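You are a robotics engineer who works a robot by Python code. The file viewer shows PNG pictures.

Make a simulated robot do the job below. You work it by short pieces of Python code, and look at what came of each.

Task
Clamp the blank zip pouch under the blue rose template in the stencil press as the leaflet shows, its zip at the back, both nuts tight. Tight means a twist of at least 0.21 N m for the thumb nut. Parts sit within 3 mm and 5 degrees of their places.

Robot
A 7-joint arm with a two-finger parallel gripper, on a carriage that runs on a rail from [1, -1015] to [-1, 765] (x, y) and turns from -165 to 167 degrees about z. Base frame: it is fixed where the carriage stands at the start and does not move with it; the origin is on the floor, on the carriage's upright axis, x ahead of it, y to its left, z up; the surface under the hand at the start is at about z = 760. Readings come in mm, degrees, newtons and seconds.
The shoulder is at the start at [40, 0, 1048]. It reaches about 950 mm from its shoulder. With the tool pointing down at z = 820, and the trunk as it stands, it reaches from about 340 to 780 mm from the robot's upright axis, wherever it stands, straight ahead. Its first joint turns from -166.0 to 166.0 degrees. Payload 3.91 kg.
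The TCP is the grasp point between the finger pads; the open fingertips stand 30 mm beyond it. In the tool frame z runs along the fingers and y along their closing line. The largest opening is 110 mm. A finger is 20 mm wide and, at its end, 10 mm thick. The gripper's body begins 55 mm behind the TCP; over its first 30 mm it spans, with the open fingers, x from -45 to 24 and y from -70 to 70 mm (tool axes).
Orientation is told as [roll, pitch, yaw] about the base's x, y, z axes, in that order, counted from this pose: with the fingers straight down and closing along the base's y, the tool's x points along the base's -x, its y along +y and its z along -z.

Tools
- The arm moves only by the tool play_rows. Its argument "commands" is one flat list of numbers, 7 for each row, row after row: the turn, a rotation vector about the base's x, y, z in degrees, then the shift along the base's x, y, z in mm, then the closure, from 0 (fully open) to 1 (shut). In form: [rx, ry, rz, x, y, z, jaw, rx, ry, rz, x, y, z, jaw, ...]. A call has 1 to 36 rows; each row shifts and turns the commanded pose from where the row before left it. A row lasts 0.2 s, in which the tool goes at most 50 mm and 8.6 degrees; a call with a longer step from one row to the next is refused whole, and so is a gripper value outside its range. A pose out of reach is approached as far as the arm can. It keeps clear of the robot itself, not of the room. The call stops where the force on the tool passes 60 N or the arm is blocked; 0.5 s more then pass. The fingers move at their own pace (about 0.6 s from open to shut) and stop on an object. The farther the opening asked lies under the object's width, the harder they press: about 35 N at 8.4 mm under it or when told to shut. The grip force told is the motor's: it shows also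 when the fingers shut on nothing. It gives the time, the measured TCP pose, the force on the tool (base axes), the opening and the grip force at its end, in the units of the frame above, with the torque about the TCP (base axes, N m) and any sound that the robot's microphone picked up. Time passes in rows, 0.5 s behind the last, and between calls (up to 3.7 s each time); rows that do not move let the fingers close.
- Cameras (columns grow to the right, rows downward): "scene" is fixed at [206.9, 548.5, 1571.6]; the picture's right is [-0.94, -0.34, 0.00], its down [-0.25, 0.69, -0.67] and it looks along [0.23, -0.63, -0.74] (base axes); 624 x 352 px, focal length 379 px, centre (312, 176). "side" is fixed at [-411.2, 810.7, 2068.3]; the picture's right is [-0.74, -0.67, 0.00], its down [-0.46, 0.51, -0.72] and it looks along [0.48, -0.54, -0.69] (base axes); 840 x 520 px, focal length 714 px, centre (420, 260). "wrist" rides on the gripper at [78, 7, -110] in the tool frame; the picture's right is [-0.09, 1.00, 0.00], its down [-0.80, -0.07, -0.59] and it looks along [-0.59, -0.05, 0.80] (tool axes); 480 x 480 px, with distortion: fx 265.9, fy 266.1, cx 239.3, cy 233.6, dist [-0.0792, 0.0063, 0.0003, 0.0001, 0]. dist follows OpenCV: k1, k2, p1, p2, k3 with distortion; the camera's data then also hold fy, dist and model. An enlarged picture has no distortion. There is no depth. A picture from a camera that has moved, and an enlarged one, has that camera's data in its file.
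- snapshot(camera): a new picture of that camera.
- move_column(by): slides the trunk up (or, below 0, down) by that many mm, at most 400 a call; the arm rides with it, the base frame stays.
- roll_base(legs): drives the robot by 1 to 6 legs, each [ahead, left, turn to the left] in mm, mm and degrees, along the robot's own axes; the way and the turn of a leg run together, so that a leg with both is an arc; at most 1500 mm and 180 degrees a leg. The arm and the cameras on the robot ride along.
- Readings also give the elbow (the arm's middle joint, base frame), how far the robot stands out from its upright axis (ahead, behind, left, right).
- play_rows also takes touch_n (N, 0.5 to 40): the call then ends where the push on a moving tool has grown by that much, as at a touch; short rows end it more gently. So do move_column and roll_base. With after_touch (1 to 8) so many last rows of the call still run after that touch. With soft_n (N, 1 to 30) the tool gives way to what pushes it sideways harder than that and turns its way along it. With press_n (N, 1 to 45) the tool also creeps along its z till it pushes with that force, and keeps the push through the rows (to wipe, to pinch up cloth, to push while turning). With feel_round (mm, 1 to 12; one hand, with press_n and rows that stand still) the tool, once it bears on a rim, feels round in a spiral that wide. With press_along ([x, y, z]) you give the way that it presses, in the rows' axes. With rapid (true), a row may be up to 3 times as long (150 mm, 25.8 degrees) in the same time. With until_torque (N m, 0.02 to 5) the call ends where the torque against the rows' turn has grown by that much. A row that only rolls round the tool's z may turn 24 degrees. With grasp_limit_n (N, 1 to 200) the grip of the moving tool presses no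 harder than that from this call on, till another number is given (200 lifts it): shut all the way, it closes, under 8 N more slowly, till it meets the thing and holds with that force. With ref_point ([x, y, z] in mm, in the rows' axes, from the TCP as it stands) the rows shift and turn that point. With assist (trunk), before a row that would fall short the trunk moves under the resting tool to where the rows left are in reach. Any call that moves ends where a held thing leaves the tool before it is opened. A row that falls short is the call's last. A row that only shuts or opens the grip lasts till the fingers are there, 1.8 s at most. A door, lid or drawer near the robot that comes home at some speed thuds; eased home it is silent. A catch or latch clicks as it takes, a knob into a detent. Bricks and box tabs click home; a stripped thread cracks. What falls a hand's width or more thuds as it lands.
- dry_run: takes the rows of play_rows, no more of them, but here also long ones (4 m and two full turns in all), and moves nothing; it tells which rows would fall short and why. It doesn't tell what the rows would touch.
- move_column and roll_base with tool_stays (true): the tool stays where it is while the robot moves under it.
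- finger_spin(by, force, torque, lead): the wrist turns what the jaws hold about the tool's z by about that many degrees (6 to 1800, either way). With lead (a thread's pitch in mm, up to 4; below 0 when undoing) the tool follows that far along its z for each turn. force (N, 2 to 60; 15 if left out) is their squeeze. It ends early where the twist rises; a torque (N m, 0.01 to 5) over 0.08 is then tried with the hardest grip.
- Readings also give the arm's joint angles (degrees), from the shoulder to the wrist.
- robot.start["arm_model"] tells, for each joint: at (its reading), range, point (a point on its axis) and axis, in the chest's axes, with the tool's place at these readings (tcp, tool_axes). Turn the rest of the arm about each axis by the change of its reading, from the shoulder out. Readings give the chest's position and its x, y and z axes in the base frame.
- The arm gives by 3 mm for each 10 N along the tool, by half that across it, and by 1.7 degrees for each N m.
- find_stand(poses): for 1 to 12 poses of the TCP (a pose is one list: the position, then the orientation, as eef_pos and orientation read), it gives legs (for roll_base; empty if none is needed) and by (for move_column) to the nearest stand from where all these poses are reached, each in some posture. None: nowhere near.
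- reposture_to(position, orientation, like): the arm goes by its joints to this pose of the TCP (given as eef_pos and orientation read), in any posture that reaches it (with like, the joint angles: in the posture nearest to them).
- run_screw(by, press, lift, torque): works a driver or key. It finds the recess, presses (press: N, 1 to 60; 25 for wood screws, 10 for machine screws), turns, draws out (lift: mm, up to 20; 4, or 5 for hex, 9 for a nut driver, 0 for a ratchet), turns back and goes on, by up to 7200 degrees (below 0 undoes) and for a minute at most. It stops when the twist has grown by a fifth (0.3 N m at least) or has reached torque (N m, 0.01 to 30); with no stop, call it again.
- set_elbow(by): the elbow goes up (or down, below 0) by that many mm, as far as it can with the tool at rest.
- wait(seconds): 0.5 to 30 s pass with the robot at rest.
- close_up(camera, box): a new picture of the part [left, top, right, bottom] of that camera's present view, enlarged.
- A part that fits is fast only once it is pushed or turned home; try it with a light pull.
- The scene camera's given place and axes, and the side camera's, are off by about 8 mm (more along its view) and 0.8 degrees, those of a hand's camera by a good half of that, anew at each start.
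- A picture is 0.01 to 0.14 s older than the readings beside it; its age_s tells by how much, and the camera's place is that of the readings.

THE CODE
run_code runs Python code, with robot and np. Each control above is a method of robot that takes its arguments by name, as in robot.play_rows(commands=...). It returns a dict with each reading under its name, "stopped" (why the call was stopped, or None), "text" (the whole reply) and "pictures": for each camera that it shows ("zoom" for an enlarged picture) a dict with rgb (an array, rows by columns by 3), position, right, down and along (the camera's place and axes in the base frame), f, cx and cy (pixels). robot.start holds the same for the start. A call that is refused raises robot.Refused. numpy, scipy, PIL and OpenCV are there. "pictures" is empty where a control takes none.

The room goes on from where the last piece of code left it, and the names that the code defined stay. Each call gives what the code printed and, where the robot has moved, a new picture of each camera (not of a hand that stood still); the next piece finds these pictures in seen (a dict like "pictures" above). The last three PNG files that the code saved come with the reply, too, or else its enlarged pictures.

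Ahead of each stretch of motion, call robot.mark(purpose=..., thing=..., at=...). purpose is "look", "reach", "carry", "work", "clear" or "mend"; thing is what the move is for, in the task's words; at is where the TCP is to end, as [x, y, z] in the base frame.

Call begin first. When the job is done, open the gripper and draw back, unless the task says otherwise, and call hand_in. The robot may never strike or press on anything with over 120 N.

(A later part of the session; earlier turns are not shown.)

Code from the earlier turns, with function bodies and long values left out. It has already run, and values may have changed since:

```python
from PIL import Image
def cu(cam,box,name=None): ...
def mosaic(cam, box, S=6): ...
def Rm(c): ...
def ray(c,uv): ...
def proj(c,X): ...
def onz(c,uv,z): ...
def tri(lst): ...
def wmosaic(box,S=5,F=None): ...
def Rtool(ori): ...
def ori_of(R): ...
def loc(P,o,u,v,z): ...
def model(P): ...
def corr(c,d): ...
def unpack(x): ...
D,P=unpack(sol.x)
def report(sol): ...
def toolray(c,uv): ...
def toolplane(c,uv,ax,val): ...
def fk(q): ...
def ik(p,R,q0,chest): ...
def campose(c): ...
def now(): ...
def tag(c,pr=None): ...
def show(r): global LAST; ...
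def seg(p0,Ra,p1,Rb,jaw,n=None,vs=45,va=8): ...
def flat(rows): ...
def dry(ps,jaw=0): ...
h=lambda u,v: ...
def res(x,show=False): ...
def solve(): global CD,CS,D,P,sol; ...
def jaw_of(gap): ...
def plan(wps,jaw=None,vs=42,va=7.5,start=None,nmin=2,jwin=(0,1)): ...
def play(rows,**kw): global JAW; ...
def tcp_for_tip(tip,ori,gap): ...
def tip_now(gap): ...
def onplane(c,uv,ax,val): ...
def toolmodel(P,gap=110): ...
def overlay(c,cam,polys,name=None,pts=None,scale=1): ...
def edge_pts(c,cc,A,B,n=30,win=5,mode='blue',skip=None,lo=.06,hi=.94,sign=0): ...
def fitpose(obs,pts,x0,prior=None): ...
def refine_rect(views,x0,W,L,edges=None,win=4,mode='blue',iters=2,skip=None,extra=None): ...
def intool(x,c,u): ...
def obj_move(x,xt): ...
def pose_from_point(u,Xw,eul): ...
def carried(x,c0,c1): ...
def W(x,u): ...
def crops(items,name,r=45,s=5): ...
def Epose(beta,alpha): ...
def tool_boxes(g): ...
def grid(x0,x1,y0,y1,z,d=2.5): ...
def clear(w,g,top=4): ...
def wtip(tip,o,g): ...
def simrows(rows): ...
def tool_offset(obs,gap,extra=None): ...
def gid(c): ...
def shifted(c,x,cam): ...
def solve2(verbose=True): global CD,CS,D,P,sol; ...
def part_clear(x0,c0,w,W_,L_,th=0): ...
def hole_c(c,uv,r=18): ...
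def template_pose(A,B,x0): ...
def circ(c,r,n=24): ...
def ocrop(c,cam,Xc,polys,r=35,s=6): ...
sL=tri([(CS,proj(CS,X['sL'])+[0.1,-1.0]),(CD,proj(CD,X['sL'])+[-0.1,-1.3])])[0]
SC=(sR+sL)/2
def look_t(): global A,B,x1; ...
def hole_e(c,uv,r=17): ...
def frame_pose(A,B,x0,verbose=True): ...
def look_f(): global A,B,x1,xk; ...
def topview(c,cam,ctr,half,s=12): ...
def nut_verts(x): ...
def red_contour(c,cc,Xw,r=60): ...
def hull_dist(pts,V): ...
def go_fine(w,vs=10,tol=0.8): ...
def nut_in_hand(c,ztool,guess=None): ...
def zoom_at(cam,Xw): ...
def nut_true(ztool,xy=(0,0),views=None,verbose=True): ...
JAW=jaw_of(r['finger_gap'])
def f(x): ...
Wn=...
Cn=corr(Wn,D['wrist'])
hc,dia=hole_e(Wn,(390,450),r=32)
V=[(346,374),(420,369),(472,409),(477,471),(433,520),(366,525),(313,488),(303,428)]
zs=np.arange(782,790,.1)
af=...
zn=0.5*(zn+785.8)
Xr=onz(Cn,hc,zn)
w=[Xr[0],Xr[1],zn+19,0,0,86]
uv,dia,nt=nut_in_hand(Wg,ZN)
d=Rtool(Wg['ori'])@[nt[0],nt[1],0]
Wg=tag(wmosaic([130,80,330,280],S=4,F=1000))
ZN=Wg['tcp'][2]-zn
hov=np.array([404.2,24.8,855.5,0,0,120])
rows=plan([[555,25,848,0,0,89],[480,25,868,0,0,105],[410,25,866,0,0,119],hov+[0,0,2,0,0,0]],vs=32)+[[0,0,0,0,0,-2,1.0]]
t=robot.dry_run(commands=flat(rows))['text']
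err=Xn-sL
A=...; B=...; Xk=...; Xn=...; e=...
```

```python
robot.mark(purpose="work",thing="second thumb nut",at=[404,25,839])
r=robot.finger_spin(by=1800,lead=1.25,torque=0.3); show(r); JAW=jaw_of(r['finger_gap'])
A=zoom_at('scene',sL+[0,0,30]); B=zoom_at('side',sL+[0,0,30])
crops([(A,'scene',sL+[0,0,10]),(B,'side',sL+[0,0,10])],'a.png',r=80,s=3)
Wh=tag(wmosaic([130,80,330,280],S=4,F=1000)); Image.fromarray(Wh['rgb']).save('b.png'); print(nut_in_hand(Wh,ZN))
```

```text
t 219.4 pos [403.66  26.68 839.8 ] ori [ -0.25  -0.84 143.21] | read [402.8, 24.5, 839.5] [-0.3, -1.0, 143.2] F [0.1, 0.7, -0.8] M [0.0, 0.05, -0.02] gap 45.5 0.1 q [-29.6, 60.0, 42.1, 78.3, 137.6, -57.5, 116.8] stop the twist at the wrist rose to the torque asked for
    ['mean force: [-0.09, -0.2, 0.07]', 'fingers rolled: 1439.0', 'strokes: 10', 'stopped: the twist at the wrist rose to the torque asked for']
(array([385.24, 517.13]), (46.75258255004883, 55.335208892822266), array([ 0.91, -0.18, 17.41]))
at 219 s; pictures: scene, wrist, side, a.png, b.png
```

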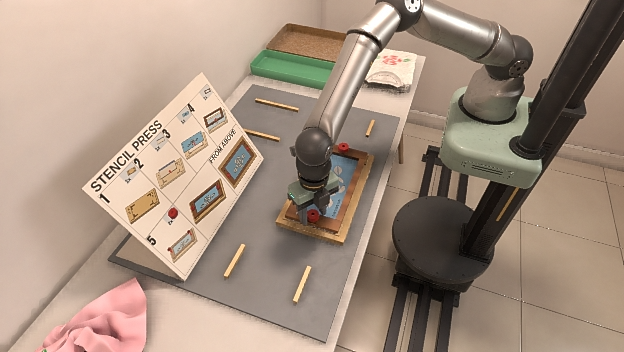

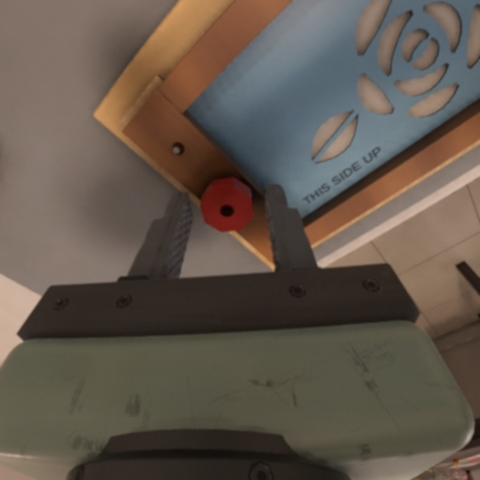

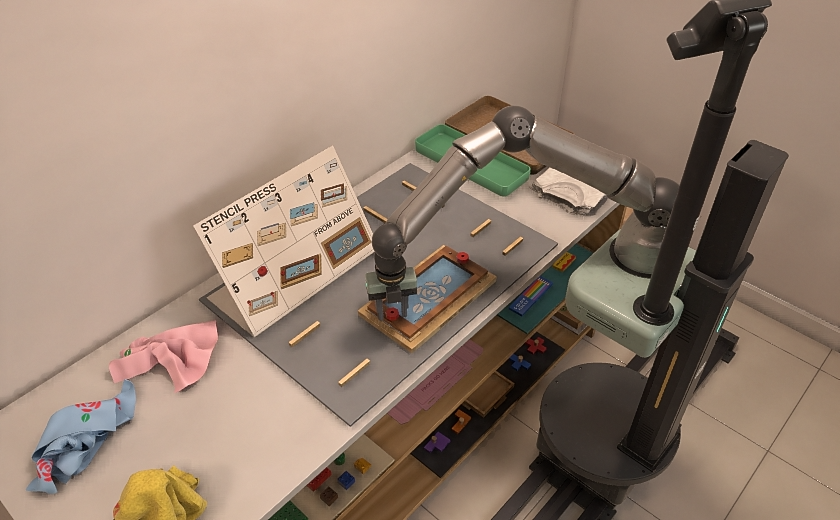

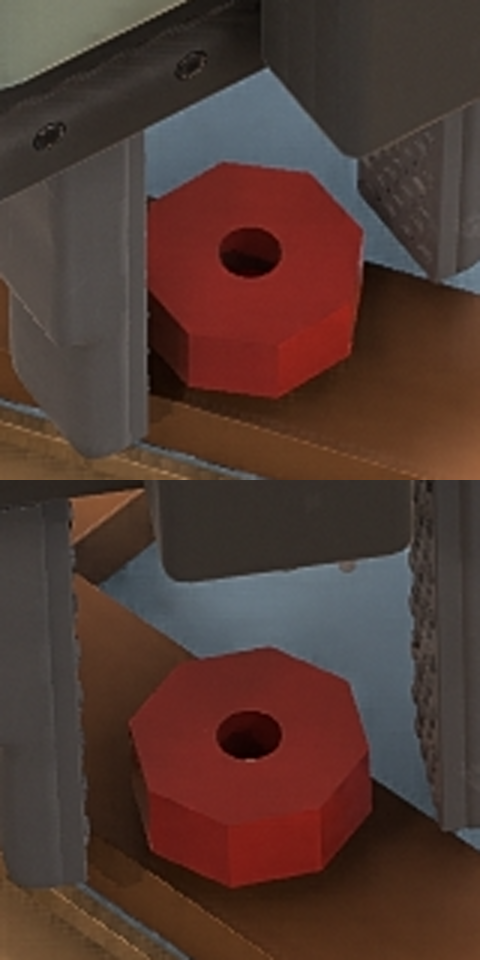

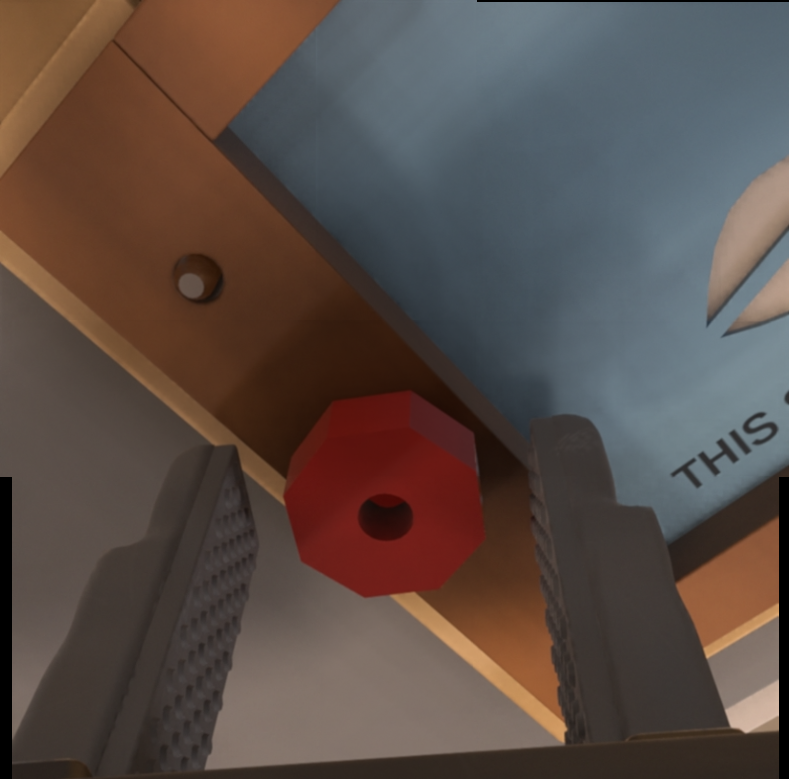

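```python
Xn,Xk,e=nut_true(ZN,(0,0),[(A,'scene'),(B,'side')],verbose=False); print('left nut top',Xn,Xn-sL)
robot.mark(purpose="clear",thing="stencil press",at=[330,-90,1040])
p,R=now(); o=list(ori_of(R))
rows=plan([[p[0],p[1],885]+o,[330,-90,1040,0,0,o[2]]],jaw=0.0,vs=36,jwin=(.2,.9))
t=robot.dry_run(commands=flat(rows))['text']; print(len(rows),t)
if 'every row' in t: play(rows)
A=tag(mosaic('scene',[260,115,410,255])); B=tag(mosaic('side',[350,220,520,360]))
Image.fromarray(A['rgb']).save('a.png'); Image.fromarray(B['rgb']).save('b.png')
Image.fromarray(topview(A,'scene',[SC[0],SC[1],800],175,s=3)[200:850]).save('c.png')
```

```text
left nut top [402.97  23.82 822.24] [-1.07 -0.1   7.87]
9 every row is in reach
t 221.7 pos [ 329.5   -89.42 1040.16] ori [ -0.01  -0.19 143.21] | read [329.8, -90.9, 1040.0] [0.1, 0.0, 143.3] F [0.4, 0.7, 0.3] M [0.01, -0.01, 0.0] gap 110.2 0.1 q [-7.4, 30.2, 61.3, 101.9, 151.1, -65.4, 114.8] stop None
    ["joints allow a turn about the tool's z of: [60.0, -320.0]"]
at 222 s; pictures: scene, wrist, side, a.png, b.png, c.png
```

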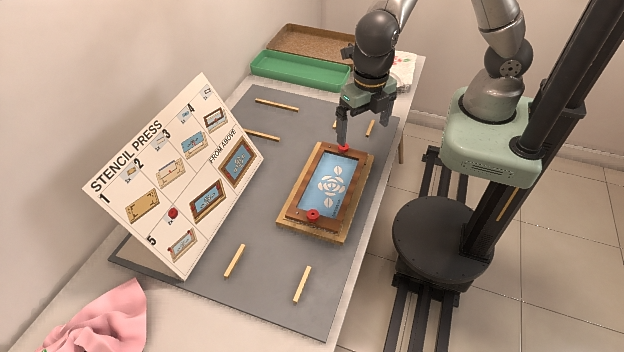

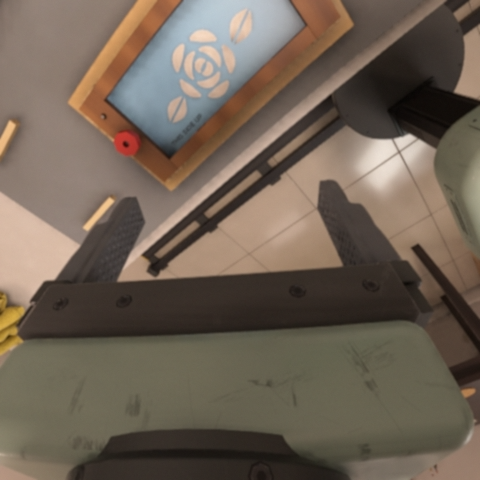

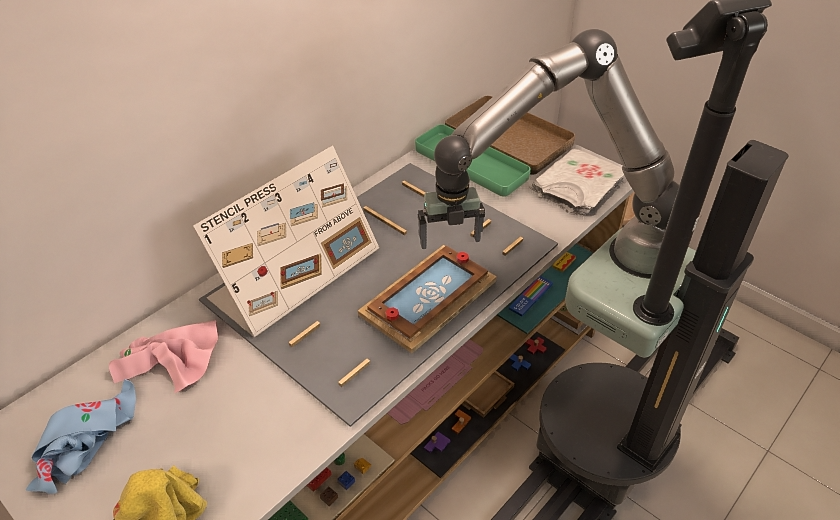

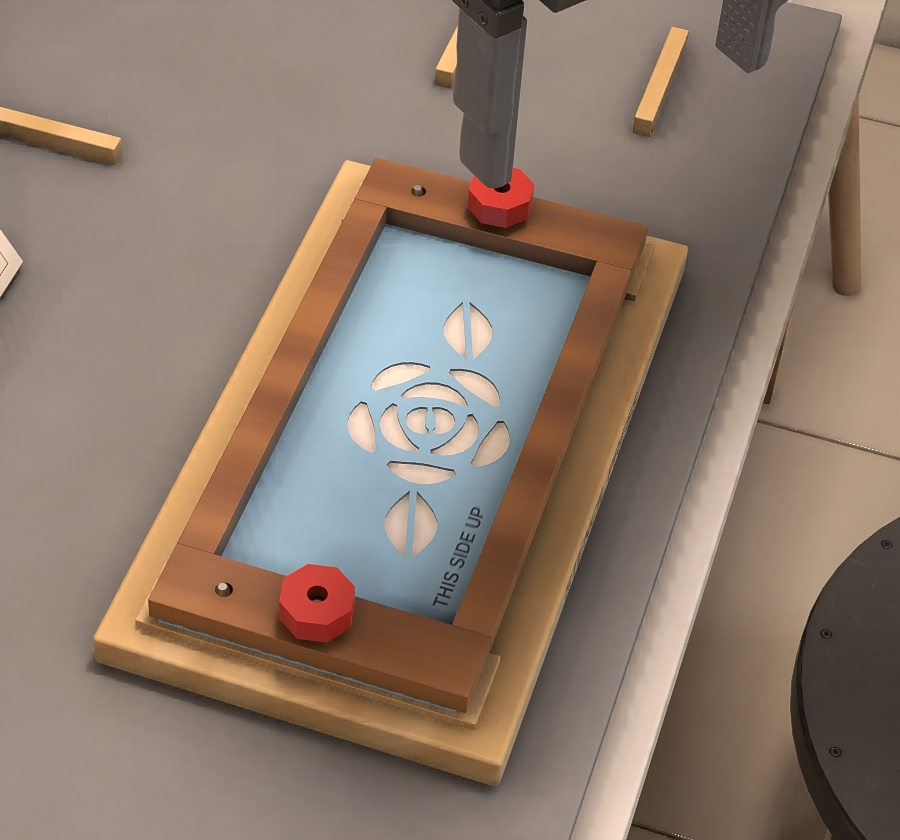

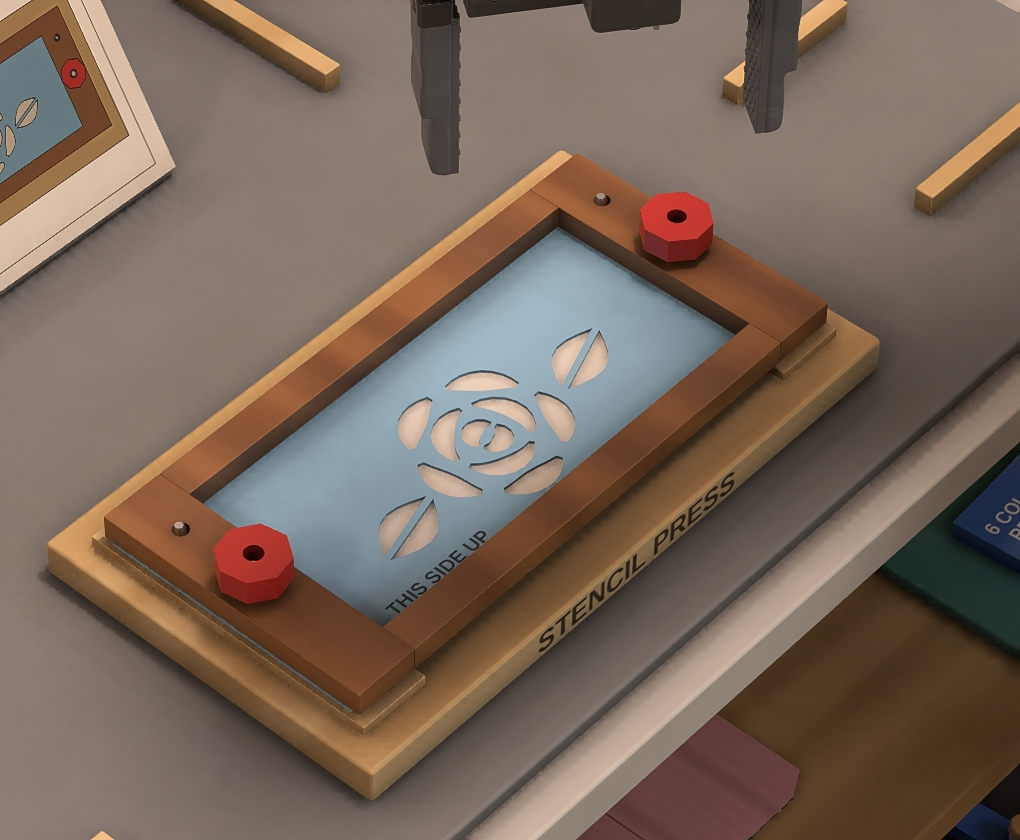

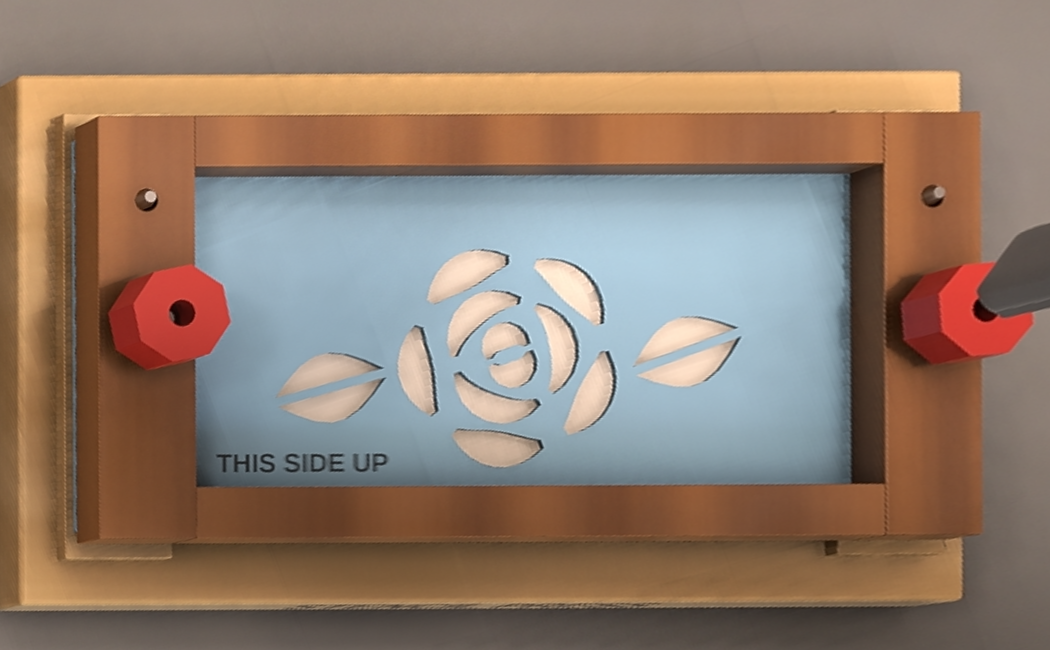

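Request:
hand_in()

```text
Handed in.
```

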